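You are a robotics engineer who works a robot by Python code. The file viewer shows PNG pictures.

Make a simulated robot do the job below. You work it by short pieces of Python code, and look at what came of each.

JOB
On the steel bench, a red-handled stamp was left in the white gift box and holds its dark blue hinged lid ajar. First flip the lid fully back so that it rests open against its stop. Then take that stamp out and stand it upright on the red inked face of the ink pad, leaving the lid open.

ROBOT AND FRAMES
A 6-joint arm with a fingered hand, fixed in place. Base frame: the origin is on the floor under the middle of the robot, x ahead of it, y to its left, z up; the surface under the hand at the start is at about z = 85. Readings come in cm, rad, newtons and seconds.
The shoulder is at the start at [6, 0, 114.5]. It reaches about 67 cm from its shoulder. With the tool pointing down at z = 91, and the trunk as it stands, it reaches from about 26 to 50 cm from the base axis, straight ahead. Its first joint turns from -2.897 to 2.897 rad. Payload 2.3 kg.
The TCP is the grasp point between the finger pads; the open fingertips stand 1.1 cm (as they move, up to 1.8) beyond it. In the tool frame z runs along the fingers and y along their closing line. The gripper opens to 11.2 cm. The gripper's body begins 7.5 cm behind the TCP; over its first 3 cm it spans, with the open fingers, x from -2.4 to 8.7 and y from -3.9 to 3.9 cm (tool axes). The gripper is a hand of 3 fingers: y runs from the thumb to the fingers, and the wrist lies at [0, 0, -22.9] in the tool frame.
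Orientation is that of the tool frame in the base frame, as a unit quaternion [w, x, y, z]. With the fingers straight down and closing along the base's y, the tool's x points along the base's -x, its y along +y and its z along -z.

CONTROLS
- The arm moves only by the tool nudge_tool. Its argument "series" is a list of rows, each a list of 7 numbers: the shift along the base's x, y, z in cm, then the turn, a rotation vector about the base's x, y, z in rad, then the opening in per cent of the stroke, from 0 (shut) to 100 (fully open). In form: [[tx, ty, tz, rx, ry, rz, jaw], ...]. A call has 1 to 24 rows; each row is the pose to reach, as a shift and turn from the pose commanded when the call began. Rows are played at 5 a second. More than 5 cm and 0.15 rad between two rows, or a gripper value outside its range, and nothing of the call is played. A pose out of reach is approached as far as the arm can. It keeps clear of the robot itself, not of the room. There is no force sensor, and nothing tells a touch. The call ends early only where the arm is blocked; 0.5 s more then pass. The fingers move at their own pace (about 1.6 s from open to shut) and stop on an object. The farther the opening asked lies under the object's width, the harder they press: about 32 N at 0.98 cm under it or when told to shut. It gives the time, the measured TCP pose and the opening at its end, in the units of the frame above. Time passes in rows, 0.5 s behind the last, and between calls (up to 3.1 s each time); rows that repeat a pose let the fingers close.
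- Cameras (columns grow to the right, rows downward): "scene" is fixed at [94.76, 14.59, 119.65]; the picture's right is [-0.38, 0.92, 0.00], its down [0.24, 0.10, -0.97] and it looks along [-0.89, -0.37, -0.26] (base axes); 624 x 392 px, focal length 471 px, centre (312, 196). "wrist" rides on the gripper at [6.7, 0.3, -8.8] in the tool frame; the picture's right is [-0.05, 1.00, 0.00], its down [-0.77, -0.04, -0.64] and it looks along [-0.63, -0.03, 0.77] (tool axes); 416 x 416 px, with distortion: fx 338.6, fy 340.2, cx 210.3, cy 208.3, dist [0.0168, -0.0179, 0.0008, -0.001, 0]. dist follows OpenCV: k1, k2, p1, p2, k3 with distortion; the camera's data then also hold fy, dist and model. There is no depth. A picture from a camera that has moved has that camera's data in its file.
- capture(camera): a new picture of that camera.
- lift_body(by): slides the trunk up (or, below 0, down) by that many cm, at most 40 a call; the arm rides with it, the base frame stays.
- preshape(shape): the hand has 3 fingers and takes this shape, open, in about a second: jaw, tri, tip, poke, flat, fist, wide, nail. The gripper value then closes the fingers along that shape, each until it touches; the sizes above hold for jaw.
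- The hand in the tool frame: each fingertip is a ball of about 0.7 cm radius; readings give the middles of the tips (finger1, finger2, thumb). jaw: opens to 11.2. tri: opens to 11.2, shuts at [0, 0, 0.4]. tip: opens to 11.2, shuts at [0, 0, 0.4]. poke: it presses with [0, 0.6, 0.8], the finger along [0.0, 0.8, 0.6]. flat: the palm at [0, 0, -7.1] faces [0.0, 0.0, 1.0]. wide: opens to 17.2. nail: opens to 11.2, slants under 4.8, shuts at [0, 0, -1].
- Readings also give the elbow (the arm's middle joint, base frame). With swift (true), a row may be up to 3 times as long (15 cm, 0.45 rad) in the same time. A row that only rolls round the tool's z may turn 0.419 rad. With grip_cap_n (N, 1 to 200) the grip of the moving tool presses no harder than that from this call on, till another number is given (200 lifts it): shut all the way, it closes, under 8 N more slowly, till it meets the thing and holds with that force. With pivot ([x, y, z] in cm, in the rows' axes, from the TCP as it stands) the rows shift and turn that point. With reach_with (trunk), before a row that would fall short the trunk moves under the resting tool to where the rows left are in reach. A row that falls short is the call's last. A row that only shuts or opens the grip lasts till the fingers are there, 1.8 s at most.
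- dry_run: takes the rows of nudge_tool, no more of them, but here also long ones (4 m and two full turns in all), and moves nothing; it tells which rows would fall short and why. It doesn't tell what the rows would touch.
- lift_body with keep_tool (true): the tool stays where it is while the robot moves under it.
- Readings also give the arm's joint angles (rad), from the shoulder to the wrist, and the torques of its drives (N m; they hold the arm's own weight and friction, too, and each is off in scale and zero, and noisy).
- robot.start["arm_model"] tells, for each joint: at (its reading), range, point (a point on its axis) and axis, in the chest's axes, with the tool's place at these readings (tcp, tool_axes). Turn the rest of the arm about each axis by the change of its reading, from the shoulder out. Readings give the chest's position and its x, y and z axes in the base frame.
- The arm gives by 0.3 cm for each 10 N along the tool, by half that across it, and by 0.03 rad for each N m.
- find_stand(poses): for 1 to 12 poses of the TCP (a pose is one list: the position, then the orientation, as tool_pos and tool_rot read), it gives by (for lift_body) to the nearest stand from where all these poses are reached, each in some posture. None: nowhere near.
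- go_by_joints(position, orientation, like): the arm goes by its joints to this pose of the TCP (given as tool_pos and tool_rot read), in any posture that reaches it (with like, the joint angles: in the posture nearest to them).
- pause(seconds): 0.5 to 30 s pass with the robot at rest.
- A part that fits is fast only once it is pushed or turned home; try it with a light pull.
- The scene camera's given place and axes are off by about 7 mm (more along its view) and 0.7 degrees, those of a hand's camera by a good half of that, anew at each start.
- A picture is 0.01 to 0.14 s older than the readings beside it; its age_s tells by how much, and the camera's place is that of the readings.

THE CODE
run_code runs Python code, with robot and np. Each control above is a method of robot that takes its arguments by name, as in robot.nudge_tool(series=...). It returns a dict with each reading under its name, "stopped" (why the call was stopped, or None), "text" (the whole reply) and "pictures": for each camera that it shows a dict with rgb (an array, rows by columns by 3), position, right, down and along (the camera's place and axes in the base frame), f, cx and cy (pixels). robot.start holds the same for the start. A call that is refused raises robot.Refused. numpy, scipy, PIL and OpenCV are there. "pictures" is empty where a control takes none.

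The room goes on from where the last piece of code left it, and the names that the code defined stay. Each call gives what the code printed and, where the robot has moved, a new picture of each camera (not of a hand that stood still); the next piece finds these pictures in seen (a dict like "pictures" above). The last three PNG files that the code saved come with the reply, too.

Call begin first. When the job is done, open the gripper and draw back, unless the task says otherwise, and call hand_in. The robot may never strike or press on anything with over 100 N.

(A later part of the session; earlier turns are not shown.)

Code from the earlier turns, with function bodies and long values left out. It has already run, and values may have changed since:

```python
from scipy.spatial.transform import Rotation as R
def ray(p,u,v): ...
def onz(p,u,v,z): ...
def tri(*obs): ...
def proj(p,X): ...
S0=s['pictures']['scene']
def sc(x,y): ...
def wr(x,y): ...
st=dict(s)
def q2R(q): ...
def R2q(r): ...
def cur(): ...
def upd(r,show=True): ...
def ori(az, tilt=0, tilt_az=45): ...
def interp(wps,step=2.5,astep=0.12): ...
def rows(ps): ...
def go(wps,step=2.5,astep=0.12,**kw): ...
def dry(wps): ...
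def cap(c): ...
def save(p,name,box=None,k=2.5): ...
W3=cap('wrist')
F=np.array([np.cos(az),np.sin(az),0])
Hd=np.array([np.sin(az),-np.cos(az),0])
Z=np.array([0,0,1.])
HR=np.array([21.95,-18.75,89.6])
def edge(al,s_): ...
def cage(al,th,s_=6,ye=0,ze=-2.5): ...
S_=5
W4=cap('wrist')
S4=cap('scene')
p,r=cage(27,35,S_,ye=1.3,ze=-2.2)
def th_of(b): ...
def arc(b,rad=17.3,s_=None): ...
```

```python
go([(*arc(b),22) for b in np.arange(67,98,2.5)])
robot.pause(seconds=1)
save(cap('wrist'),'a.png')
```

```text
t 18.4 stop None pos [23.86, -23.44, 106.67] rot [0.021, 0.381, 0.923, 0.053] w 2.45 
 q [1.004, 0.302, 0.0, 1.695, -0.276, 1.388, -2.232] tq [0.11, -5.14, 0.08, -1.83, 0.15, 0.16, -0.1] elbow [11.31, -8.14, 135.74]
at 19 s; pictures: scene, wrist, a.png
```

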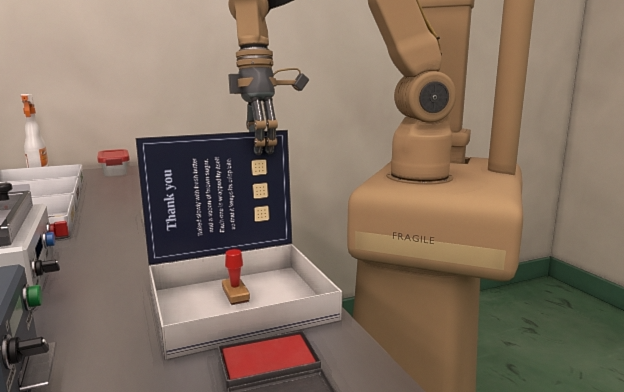

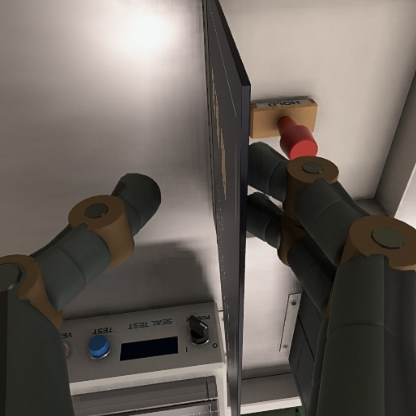

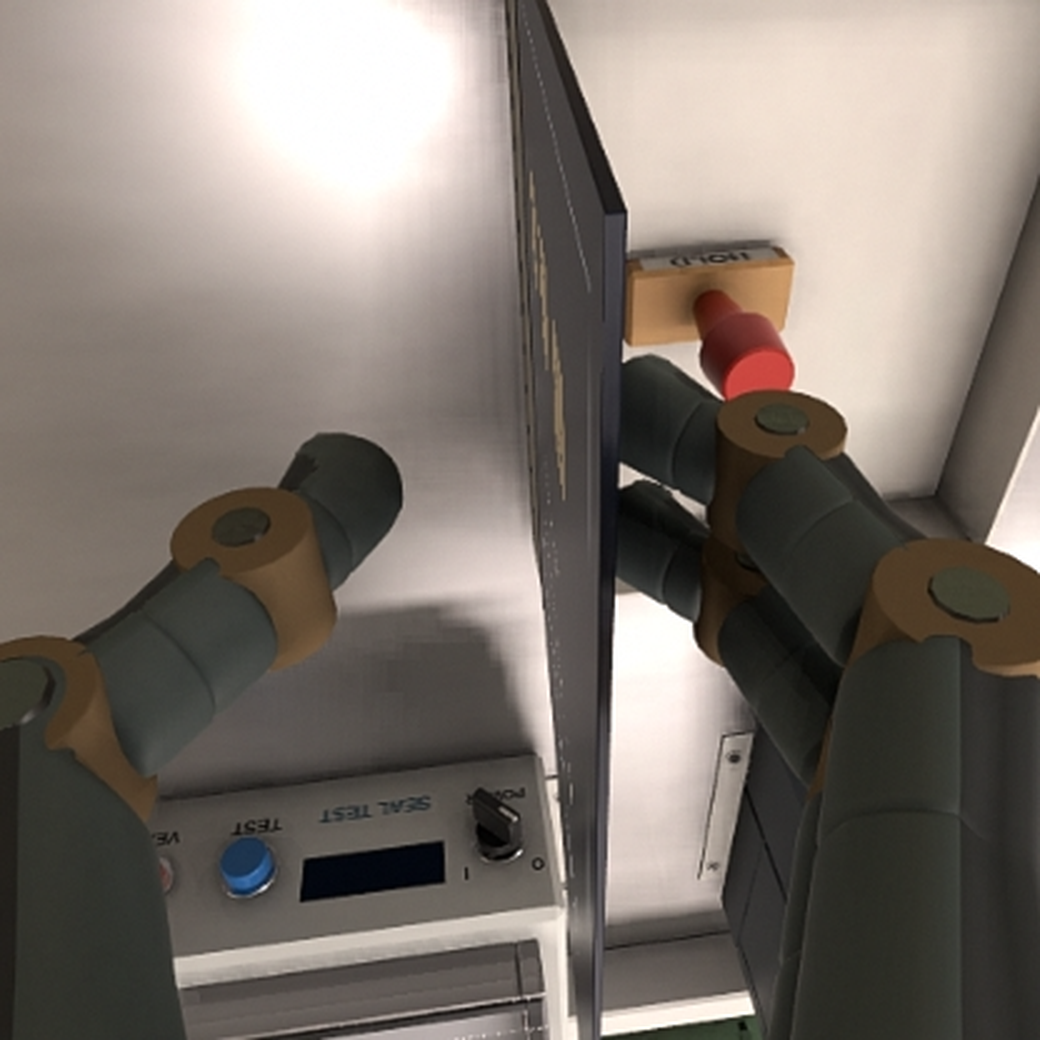

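```python
go([(*arc(b),22) for b in (99,101,103)])
robot.pause(seconds=1)
save(cap('wrist'),'a.png')
```

```text
t 20.4 stop None pos [22.79, -25.15, 106.62] rot [0.039, 0.383, 0.918, 0.095] w 2.45 
 q [1.126, 0.372, 0.0, 1.613, -0.218, 1.464, -2.403] tq [-0.67, -6.45, 0.0, -1.46, 0.12, 0.05, -0.05] elbow [10.87, -9.93, 134.64]
at 21 s; pictures: scene, wrist, a.png
```

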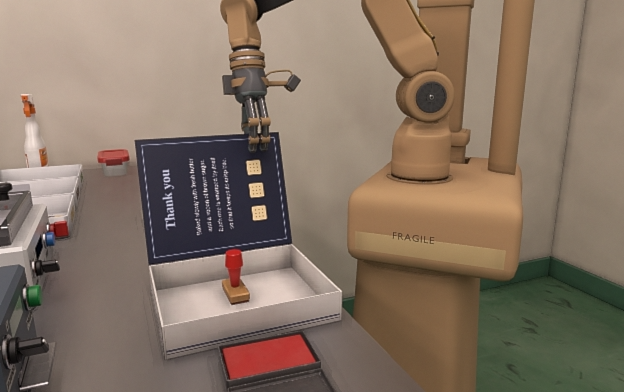

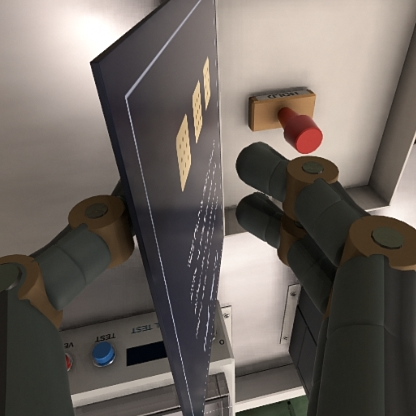

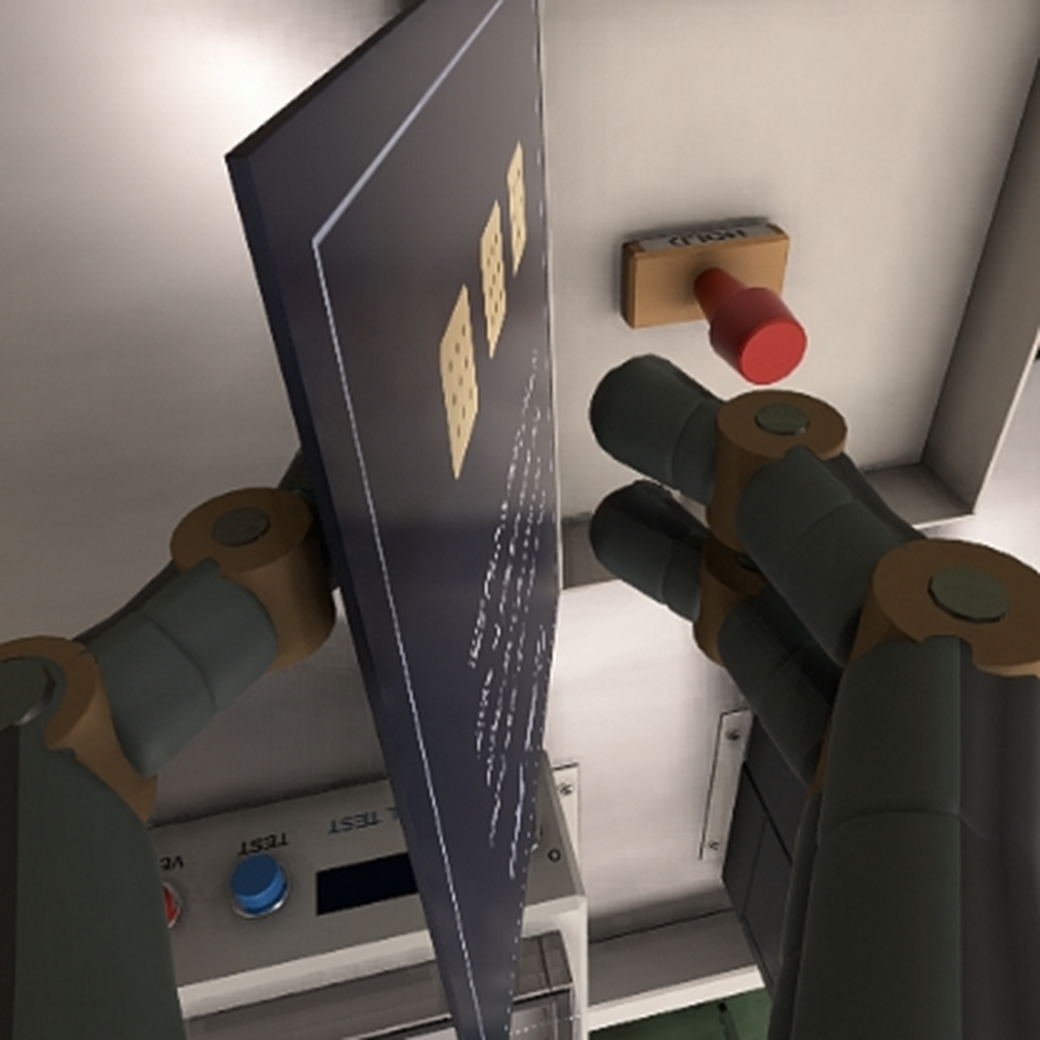

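```python
Wa=seen['wrist']
go([(*arc(b),22) for b in (105,107,109)])
robot.pause(seconds=1)
Wb=cap('wrist');save(Wb,'a.png')
```

```text
t 22.6 stop None pos [21.4, -26.16, 105.84] rot [0.058, 0.382, 0.912, 0.136] w 2.46 
 q [1.236, 0.435, 0.0, 1.574, -0.162, 1.513, -2.557] tq [-0.55, -6.76, 0.05, -1.4, 0.2, 0.12, -0.05] elbow [10.17, -11.95, 134.17]
at 24 s; pictures: scene, wrist, a.png
```

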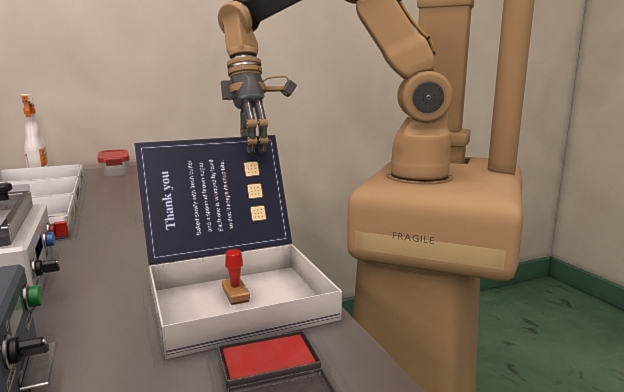

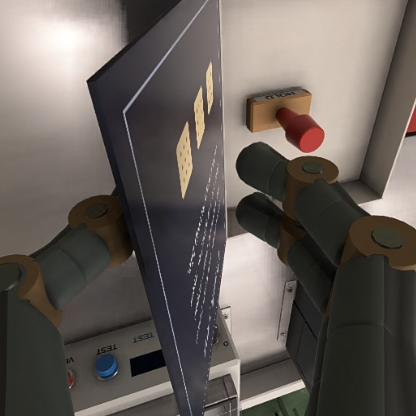

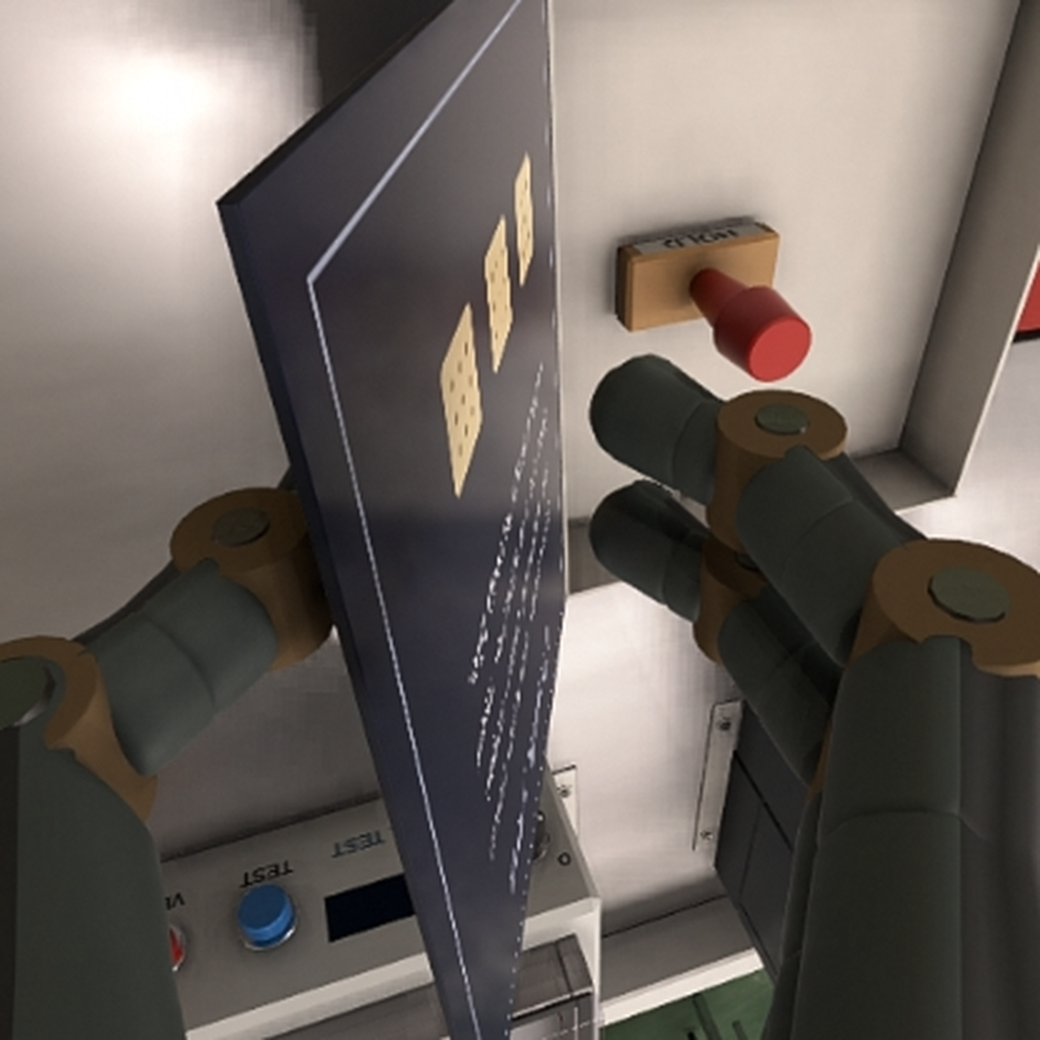

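```python
go([(*arc(b),22) for b in (111,113,115)])
robot.pause(seconds=1)
Wc=cap('wrist');save(Wc,'a.png')
```

```text
t 25.3 stop None pos [20.37, -27.46, 105.36] rot [0.073, 0.376, 0.906, 0.181] w 2.46 
 q [1.328, 0.539, 0.0, 1.464, -0.152, 1.634, -2.709] tq [-0.47, -6.98, 0.11, -1.54, 0.27, 0.28, -0.07] elbow [9.58, -14.06, 132.59]
at 26 s; pictures: scene, wrist, a.png
```

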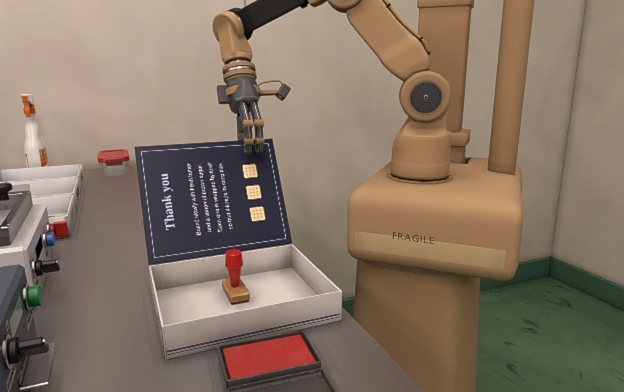

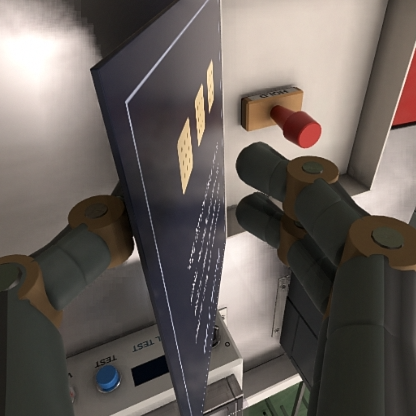

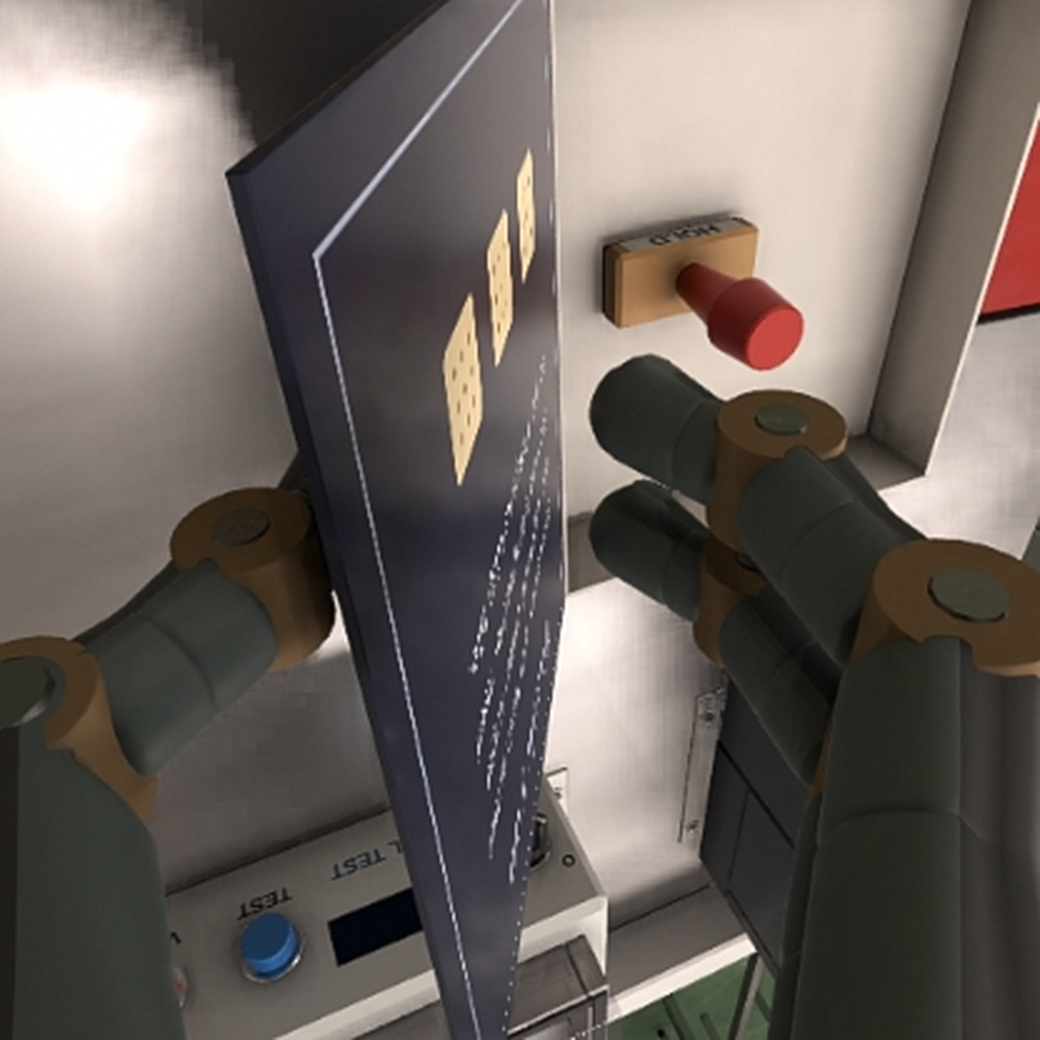

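```python
def th_of(b): return float(np.interp(b,[27,45,65,90,115,150],[35,31,20,0,-22.5,-30]))
go([(*arc(b),22) for b in (117,119,121)])
robot.pause(seconds=1)
Wd=cap('wrist');save(Wd,'a.png')
```

```text
t 27.3 stop None pos [19.08, -28.71, 104.24] rot [0.079, 0.374, 0.905, 0.189] w 2.46 
 q [1.382, 0.602, 0.0, 1.412, -0.148, 1.648, -2.773] tq [-0.67, -7.12, 0.13, -1.59, 0.21, 0.21, -0.05] elbow [8.93, -15.56, 131.61]
at 28 s; pictures: scene, wrist, a.png
```

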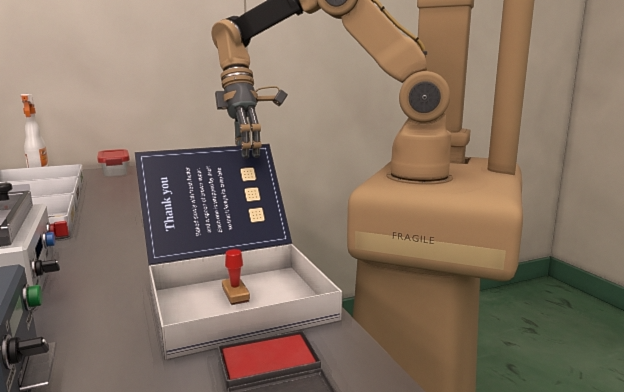

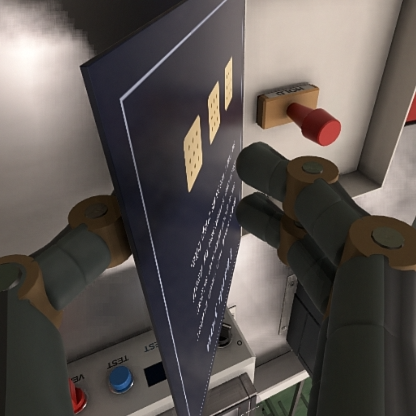

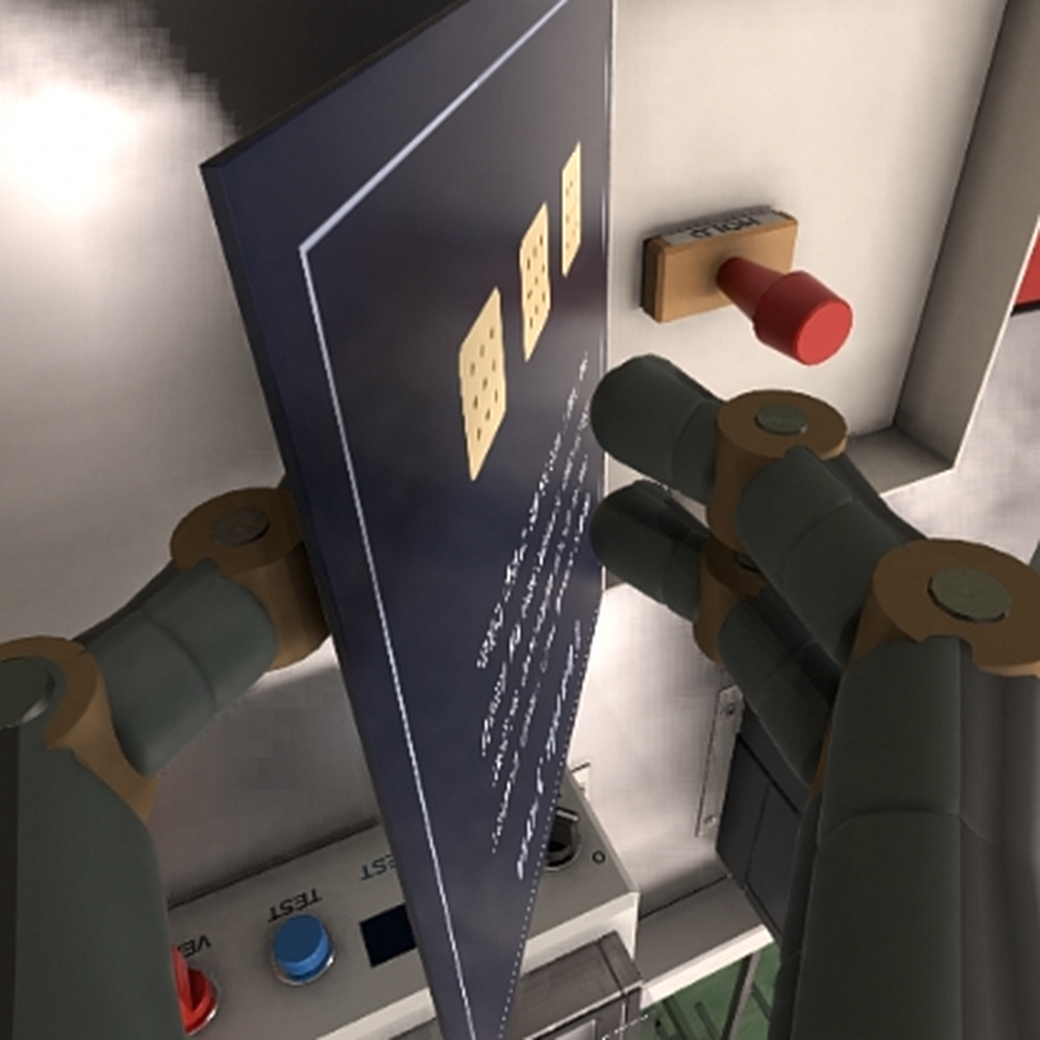

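```python
go([(*arc(b),22) for b in (123,125,127)])
robot.pause(seconds=1)
We=cap('wrist');save(We,'a.png')
```

```text
t 29.1 stop None pos [18.07, -29.78, 103.53] rot [0.084, 0.376, 0.901, 0.2] w 2.46 
 q [1.428, 0.667, 0.0, 1.349, -0.157, 1.689, -2.827] tq [-0.49, -7.82, 0.06, -1.27, 0.28, 0.22, -0.04] elbow [8.33, -16.33, 130.46]
at 30 s; pictures: scene, wrist, a.png
```

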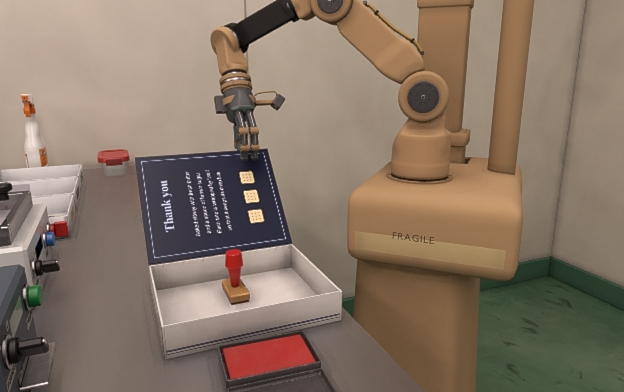

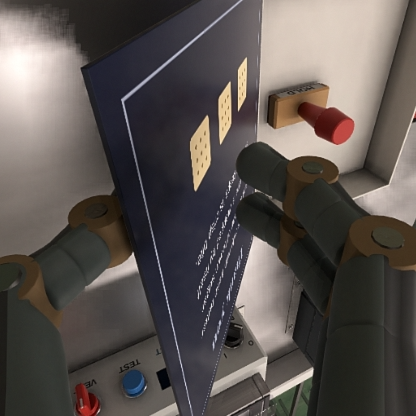

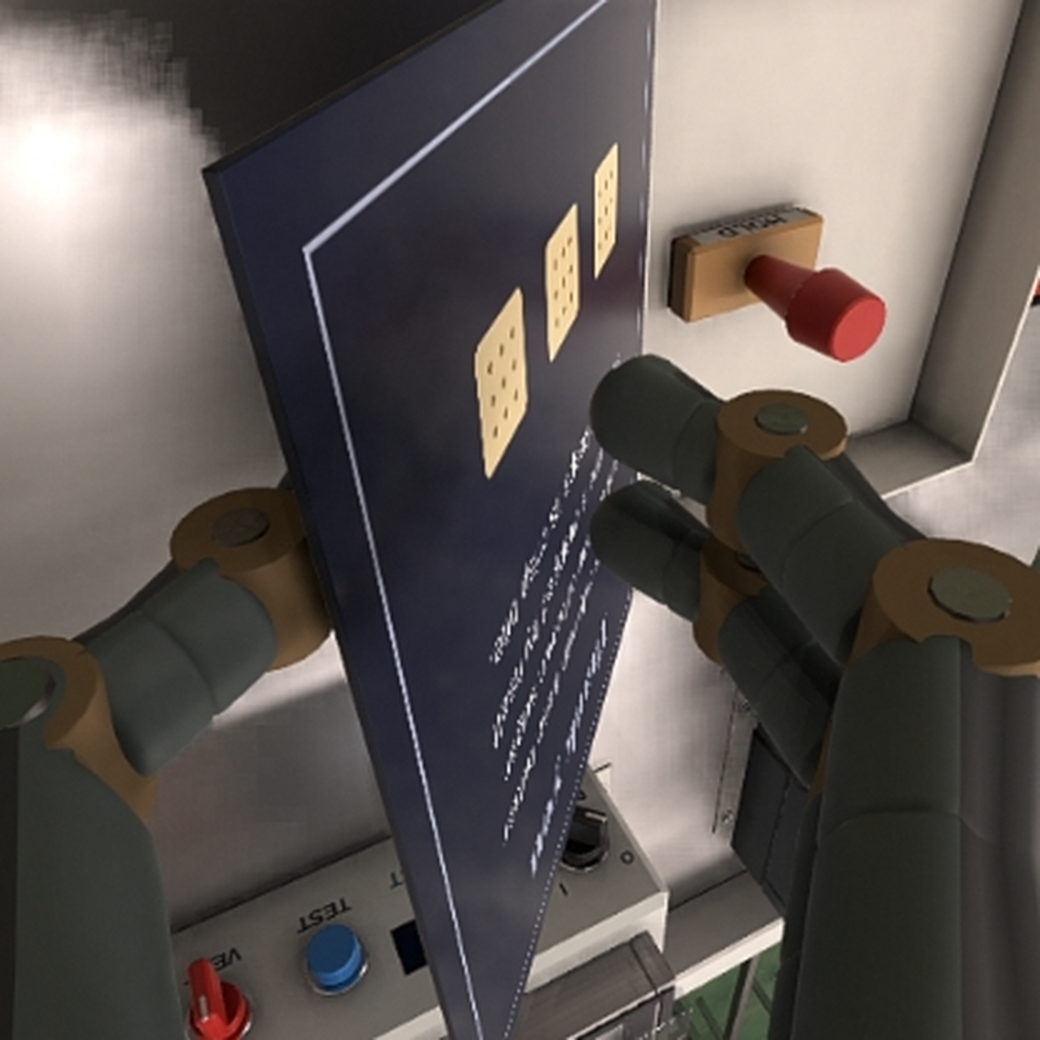

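```python
def lidang(W,u,v):
    o,d=ray(W,*wr(u,v));best=None
    for a in np.arange(20,185,.1):
        X=edge(a,0);e=np.linalg.norm(np.cross(X-o,d))
        if best is None or e<best[0]:best=(round(e,2),round(a,1))
    return best
for W,u,v in [(Wa,226,157),(Wb,218,204),(Wc,227,173),(Wd,202,165),(We,204,171)]: print(lidang(W,u,v))
go([(*arc(b),24) for b in (129,131,132.5)])
robot.pause(seconds=1)
Wf=cap('wrist');save(Wf,'a.png')
```

```text
(np.float64(0.33), np.float64(108.6))
(np.float64(0.38), np.float64(114.6))
(np.float64(0.3), np.float64(120.4))
(np.float64(0.14), np.float64(126.4))
(np.float64(0.29), np.float64(131.2))
t 31.1 stop None pos [17.26, -30.26, 101.99] rot [0.09, 0.376, 0.898, 0.211] w 2.66 
 q [1.464, 0.73, 0.0, 1.309, -0.154, 1.695, -2.871] tq [-0.53, -7.69, 0.0, -1.39, 0.3, 0.23, -0.04] elbow [8.09, -17.36, 129.52]
at 32 s; pictures: scene, wrist, a.png
```

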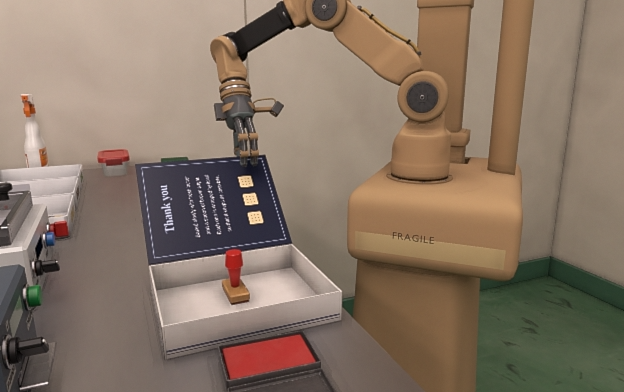

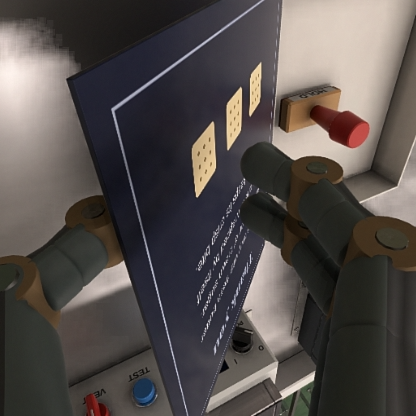

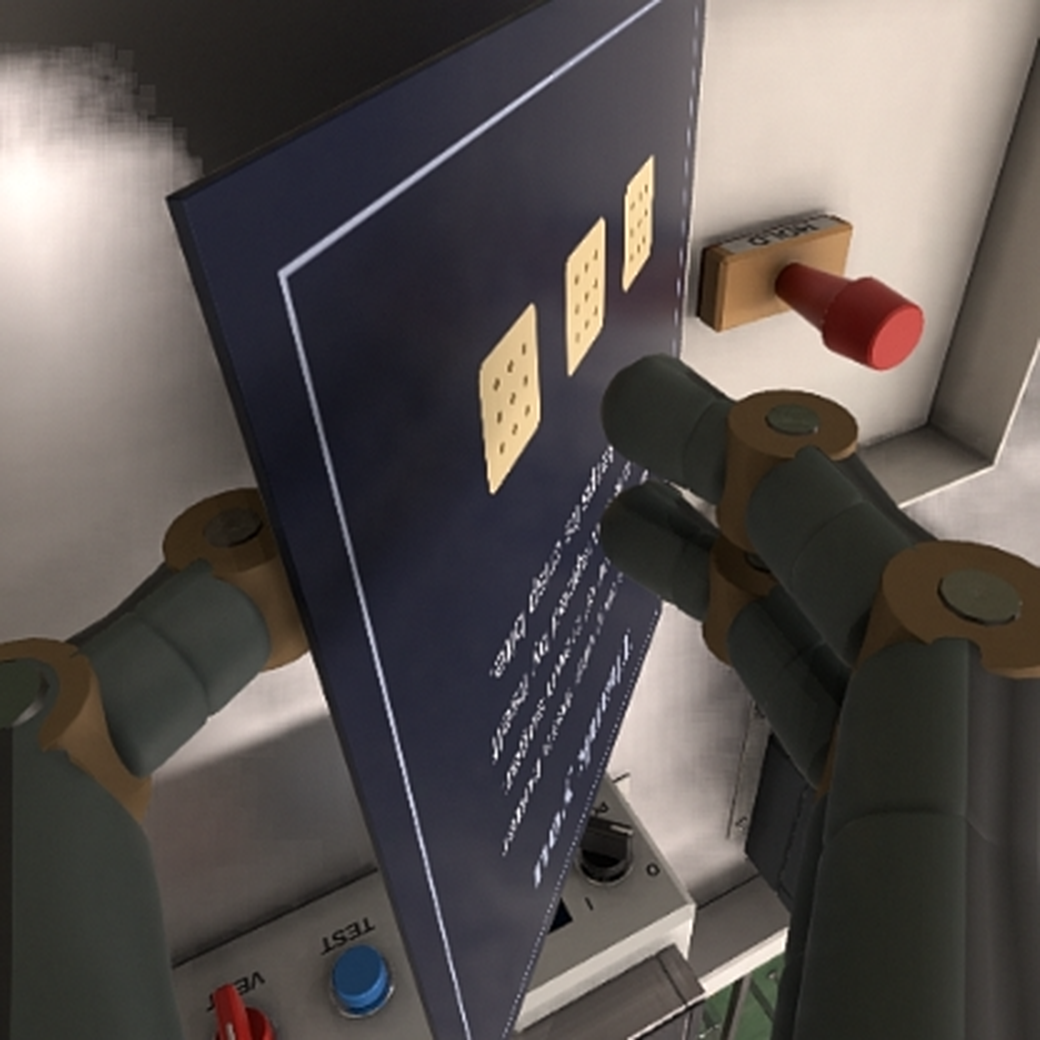

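```python
print(lidang(Wf,167,199))
for a,b in [((245,250),(728,872)),((722,183),(436,872))]:
    X,e=tri((S0,*sc(*a)),(W3,*wr(*b)));print(X,e,(X-HR)@F,(X-HR)@Hd)
def arc2(b,th,yaw=0,rad=17.3,s_=5):
    a=np.radians(b);return (HR+s_*Hd+rad*(np.cos(a)*F+np.sin(a)*Z),ori(134.8+yaw,th,44.8))
for yaw in (0,-10,-20):
    print(yaw)
    dry([arc2(138,-30,yaw/2),arc2(145,-35,yaw),arc2(155,-42,yaw),arc2(165,-48,yaw),arc2(175,-52,yaw)])
```

```text
(np.float64(0.25), np.float64(137.3))
[ 17.38 -56.15  85.51] [0.17, 0.17] -29.60030731899008 23.318145066545018
[  2.77 -39.97  86.15] [0.63, 0.63] -28.56557821820405 1.5429041249615665
0
would fall short: row 2, 3, 4, 5 (row 2: joint 6 at its end (1 is at the shoulder); short by 1.1 cm and 0.052 rad; no clear posture reaches the last pose from here; it does with the tool turned by [-0.367, 0.367, 0.0] rad about the base axes; with reach_with the robot looks for a place from which the rows are in reach)
fingertips at the last pose, as now bent (base frame): [[13.7, -32.6, 92.7], [15.1, -34.1, 92.7], [12.5, -35.2, 89.6]]
-10
would fall short: row 3, 4, 5 (row 3: joint 6 at its end (1 is at the shoulder); short by 1.1 cm and 0.052 rad; no clear posture reaches the last pose from here; it does with the tool turned by [-0.297, -0.157, -0.401] rad about the base axes; with reach_with the robot looks for a place from which the rows are in reach)
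fingertips at the last pose, as now bent (base frame): [[14.0, -32.8, 92.8], [15.3, -34.4, 92.6], [12.3, -35.0, 89.7]]
-20
would fall short: row 4, 5 (row 4: joint 6 at its end (1 is at the shoulder); short by 2.4 cm and 0.087 rad; no clear posture reaches the last pose from here; it does with the tool turned by [-0.349, -0.087, -0.384] rad about the base axes; with reach_with the robot looks for a place from which the rows are in reach)
fingertips at the last pose, as now bent (base frame): [[14.3, -33.1, 92.9], [15.3, -34.7, 92.4], [12.0, -34.7, 89.7]]
at 32 s; pictures: scene, wrist
```

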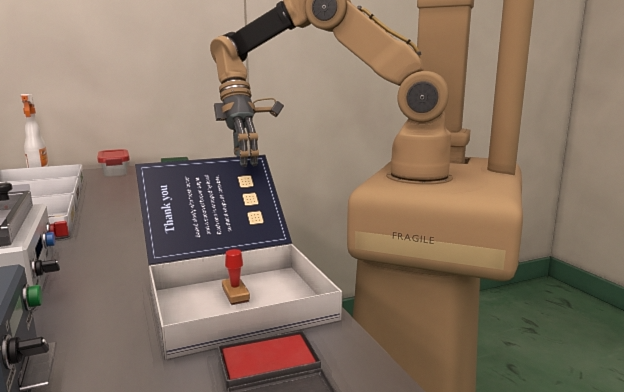

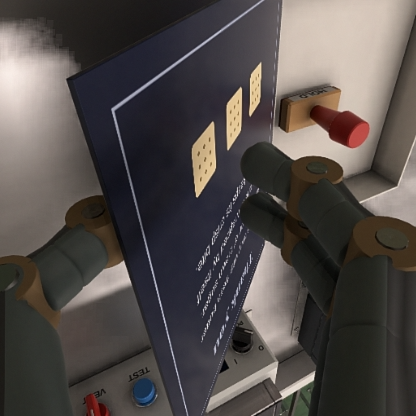

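```python
go([(*arc2(134.5,-28,-2),27),(*arc2(136.5,-29.5,-4),30),(*arc2(138,-31,-6),32)])
robot.pause(seconds=1)
Wg=cap('wrist');save(Wg,'a.png')
```

```text
t 33.0 stop None pos [16.22, -31.45, 101.47] rot [0.089, 0.415, 0.87, 0.251] w 3.44 
 q [1.518, 0.859, 0.0, 1.141, -0.194, 1.848, -2.876] tq [-0.27, -8.47, 0.12, -1.23, 0.35, 0.29, -0.05] elbow [7.02, -19.17, 127.06]
at 34 s; pictures: scene, wrist, a.png
```

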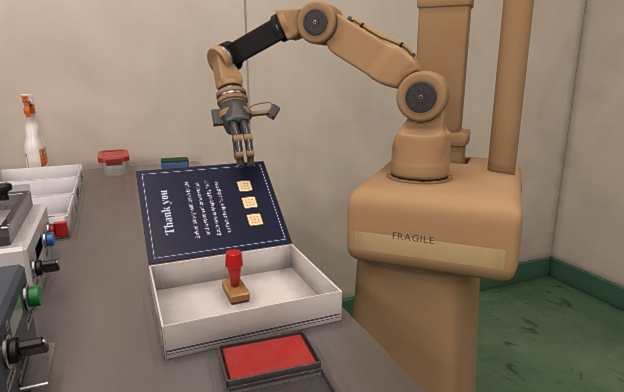

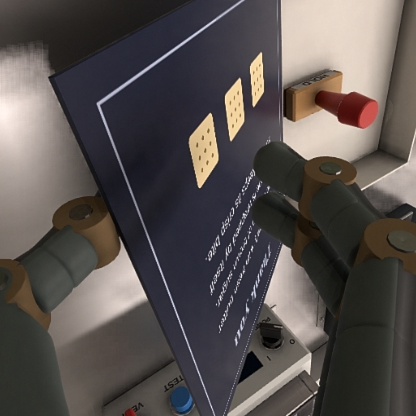

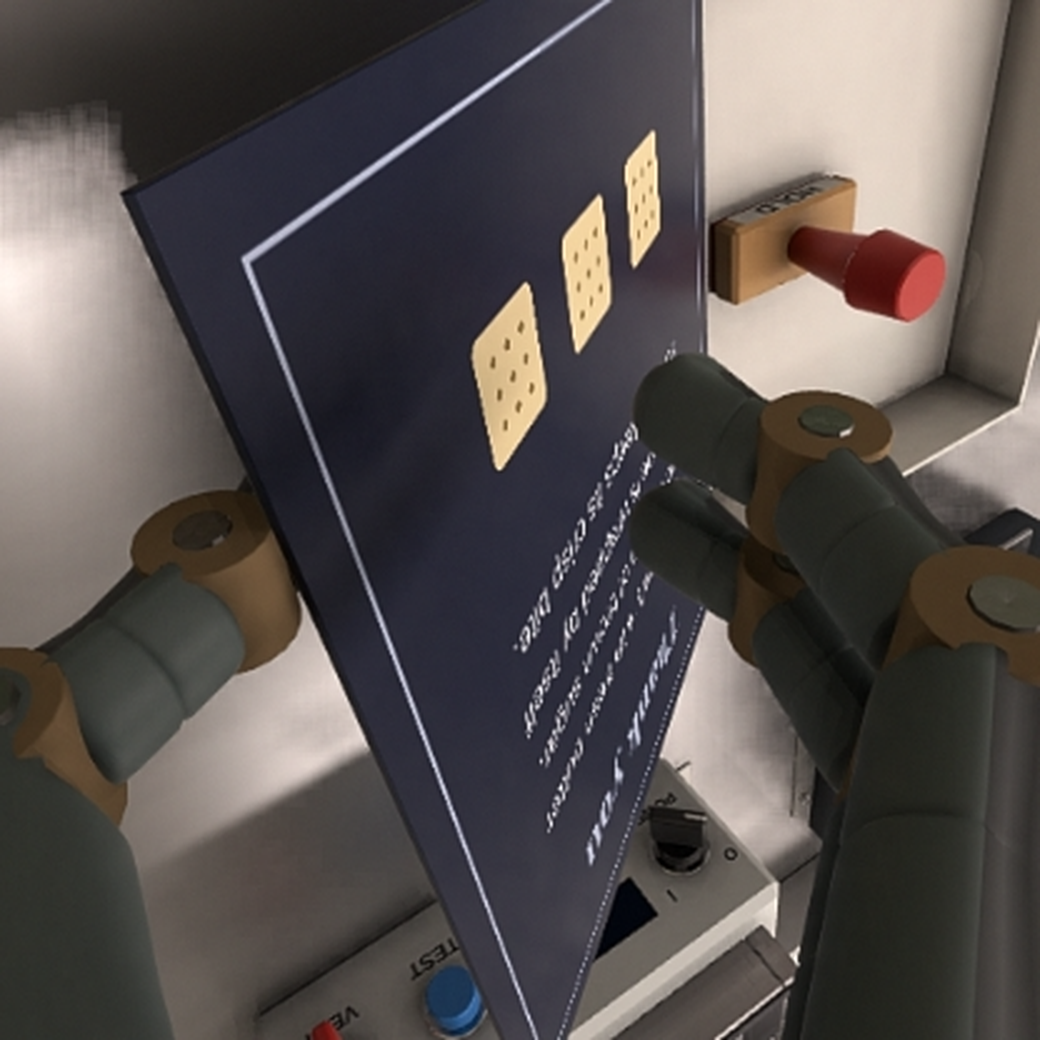

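```python
print(lidang(Wg,121,194))
go([(*arc2(140.5,-32.5,-8,17.2),33),(*arc2(143,-34,-10,17.1),34),(*arc2(145,-35.5,-12,17.0),35)])
robot.pause(seconds=1)
Wh=cap('wrist');save(Wh,'a.png')
```

```text
(np.float64(0.19), np.float64(143.4))
t 35.1 stop None pos [15.83, -32.02, 99.32] rot [0.087, 0.458, 0.834, 0.295] w 3.81 
 q [1.562, 1.012, 0.0, 0.991, -0.208, 1.955, -2.857] tq [-0.7, -8.84, 0.1, -1.21, 0.39, 0.32, -0.04] elbow [6.14, -20.73, 123.99]
at 36 s; pictures: scene, wrist, a.png
```

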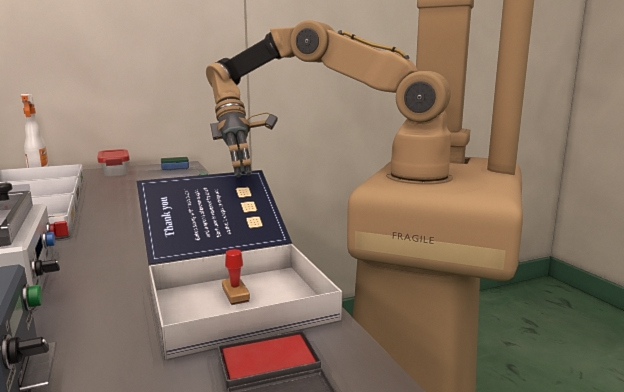

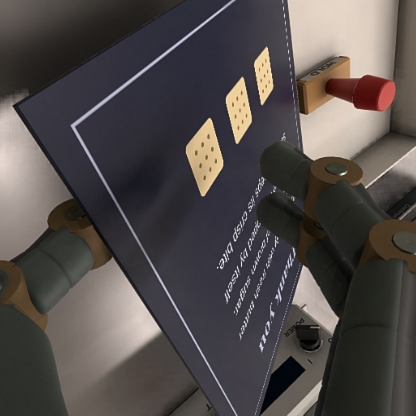

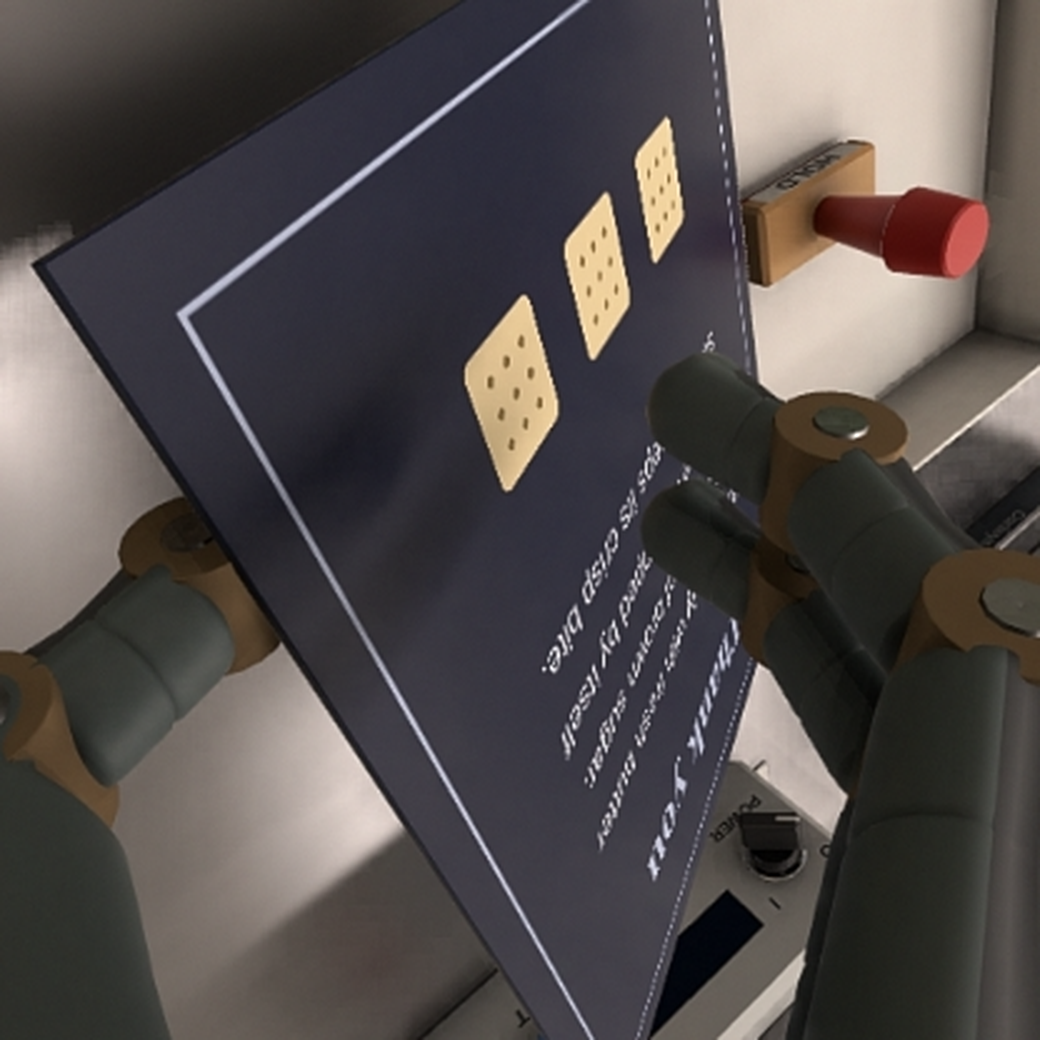

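```python
print(lidang(Wh,33,265))
go([(*arc2(147.5,-37,-13,17.0),36),(*arc2(150,-38.5,-14,17.0),37),(*arc2(152,-40,-15,17.0),38)])
robot.pause(seconds=1)
Wi=cap('wrist');save(Wi,'a.png')
```

```text
(np.float64(0.15), np.float64(150.3))
t 37.0 stop None pos [14.65, -32.94, 97.53] rot [0.086, 0.469, 0.815, 0.33] w 4.23 
 q [1.604, 1.222, 0.0, 0.696, -0.312, 2.185, -2.937] tq [-0.26, -9.22, 0.16, -1.21, 0.4, 0.38, -0.05] elbow [5.37, -22.52, 119.22]
at 38 s; pictures: scene, wrist, a.png
```

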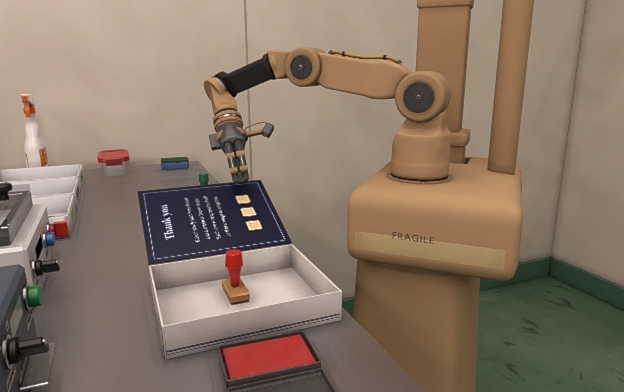

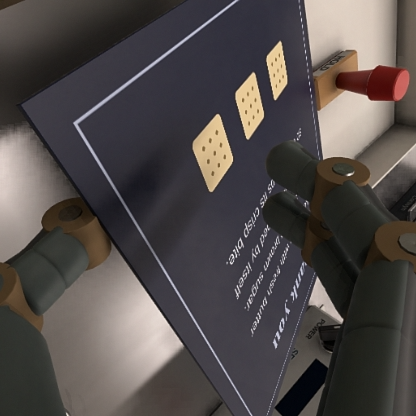

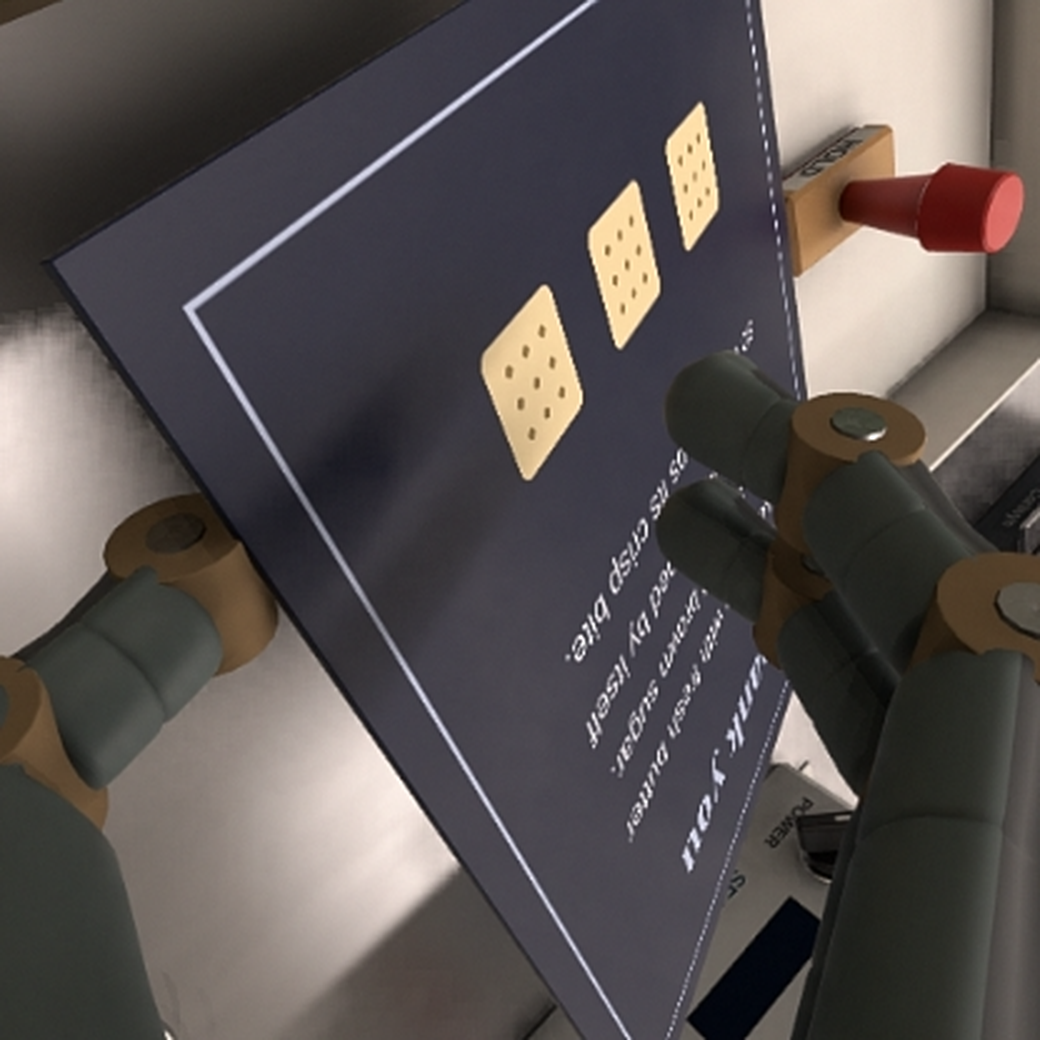

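```python
e,al=lidang(Wi,43,262);print(e,al)
p,r=cur();Et=r.inv().apply(edge(al,5)-p);print('edge in tool',Et,st['fingertips'])
def pose3(al,th,yaw,lean,s_=5,Et_=None):
    r=R.from_rotvec(np.radians(-lean)*F)*ori(134.8+yaw,th,44.8)
    return (edge(al,s_)-r.apply(Et if Et_ is None else Et_),r)
print(pose3(160,-40,-15,15)[1].apply([0,0,-1]))
for th,yaw,lean in [(-40,-15,0),(-40,-22,0),(-42,-15,10),(-45,-15,15),(-45,-22,15),(-50,-15,20)]:
    w=[pose3(a,-40+(th+40)*min(1,k/2),-15+(yaw+15)*min(1,k/2),lean*min(1,k/2)) for k,a in enumerate((164,171,178,185),1)]
    t=robot.dry_run(series=rows([(a,b,38) for a,b in w]))['text'];print(th,yaw,lean,t)
```

```text
0.25 156.8
edge in tool [-0.69 -2.37 -1.97] [[1.02, 2.77, 0.51], [-0.94, 2.83, 0.49], [0.01, -2.87, 0.3]]
[-0.6  -0.31  0.74]
-40 -15 0 would fall short: row 3, 4 (row 3: joint 6 at its end (1 is at the shoulder); short by 1.3 cm and 0.017 rad; the last pose is in reach with the trunk moved by -5.0 cm; with reach_with the robot looks for a place from which the rows are in reach)
fingertips at the last pose, as now bent (base frame): [[15.3, -32.0, 89.6], [16.4, -33.7, 89.3], [11.7, -34.9, 86.1]]
-40 -22 0 would fall short: row 3, 4 (row 3: the arm is stretched; short by 2.6 cm and 0.017 rad; the last pose is in reach with the trunk moved by -10.0 cm; with reach_with the robot looks for a place from which the rows are in reach)
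fingertips at the last pose, as now bent (base frame): [[15.8, -32.5, 89.6], [16.7, -34.2, 89.1], [11.8, -34.8, 86.1]]
-42 -15 10 would fall short: row 2, 3, 4 (row 2: joint 6 at its end (1 is at the shoulder); short by 0.9 cm and 0.035 rad; another posture of the arm reaches the last pose; with reach_with the robot looks for a place from which the rows are in reach)
fingertips at the last pose, as now bent (base frame): [[15.1, -31.9, 89.7], [16.2, -33.5, 89.7], [12.0, -35.1, 86.0]]
-45 -15 15 would fall short: row 2, 3, 4 (row 2: joint 6 at its end (1 is at the shoulder); short by 2.3 cm and 0.14 rad; another posture of the arm reaches the last pose; with reach_with the robot looks for a place from which the rows are in reach)
fingertips at the last pose, as now bent (base frame): [[14.8, -31.8, 90.0], [15.9, -33.4, 90.1], [12.2, -35.1, 86.0]]
-45 -22 15 would fall short: row 3 (row 3: joint 6 at its end (1 is at the shoulder); short by 2.5 cm and 0.017 rad; another posture of the arm reaches the last pose; with reach_with the robot looks for a place from which the rows are in reach)
fingertips at the last pose, as now bent (base frame): [[15.3, -32.2, 90.1], [16.3, -34.0, 90.1], [12.2, -35.0, 86.1]]
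-50 -15 20 would fall short: row 1, 2, 3, 4 (row 1: joint 6 at its end (1 is at the shoulder); short by 0.9 cm and 0.087 rad; the last pose is in reach with the trunk moved by -5.0 cm; with reach_with the robot looks for a place from which the rows are in reach)
fingertips at the last pose, as now bent (base frame): [[14.5, -31.7, 90.3], [15.6, -33.3, 90.6], [12.4, -35.1, 86.1]]
at 38 s; pictures: scene, wrist
```

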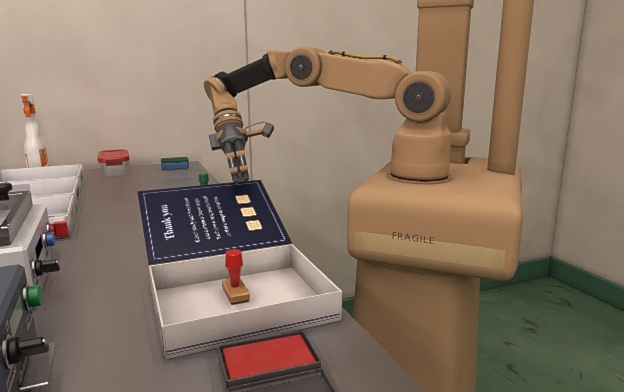

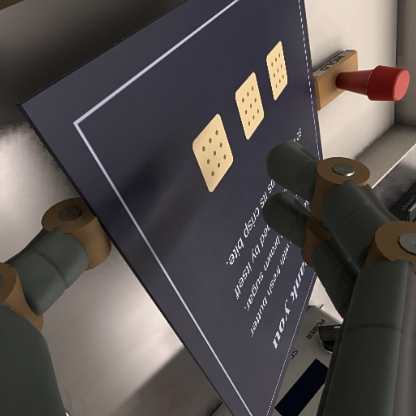

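```python
w=[pose3(159,-39.5,-16,0),pose3(161.5,-39,-17,0),pose3(164,-38.5,-18,0)]
go([(a,b,40) for a,b in w])
robot.pause(seconds=1)
Wj=cap('wrist');save(Wj,'a.png')
```

```text
t 39.2 stop None pos [14.25, -33.77, 95.06] rot [0.08, 0.496, 0.804, 0.318] w 4.39 
 q [1.613, 1.299, 0.0, 0.632, -0.288, 2.126, -2.859] tq [-0.12, -9.33, 0.11, -1.26, 0.38, 0.37, -0.05] elbow [5.01, -22.72, 117.74]
at 40 s; pictures: scene, wrist, a.png
```

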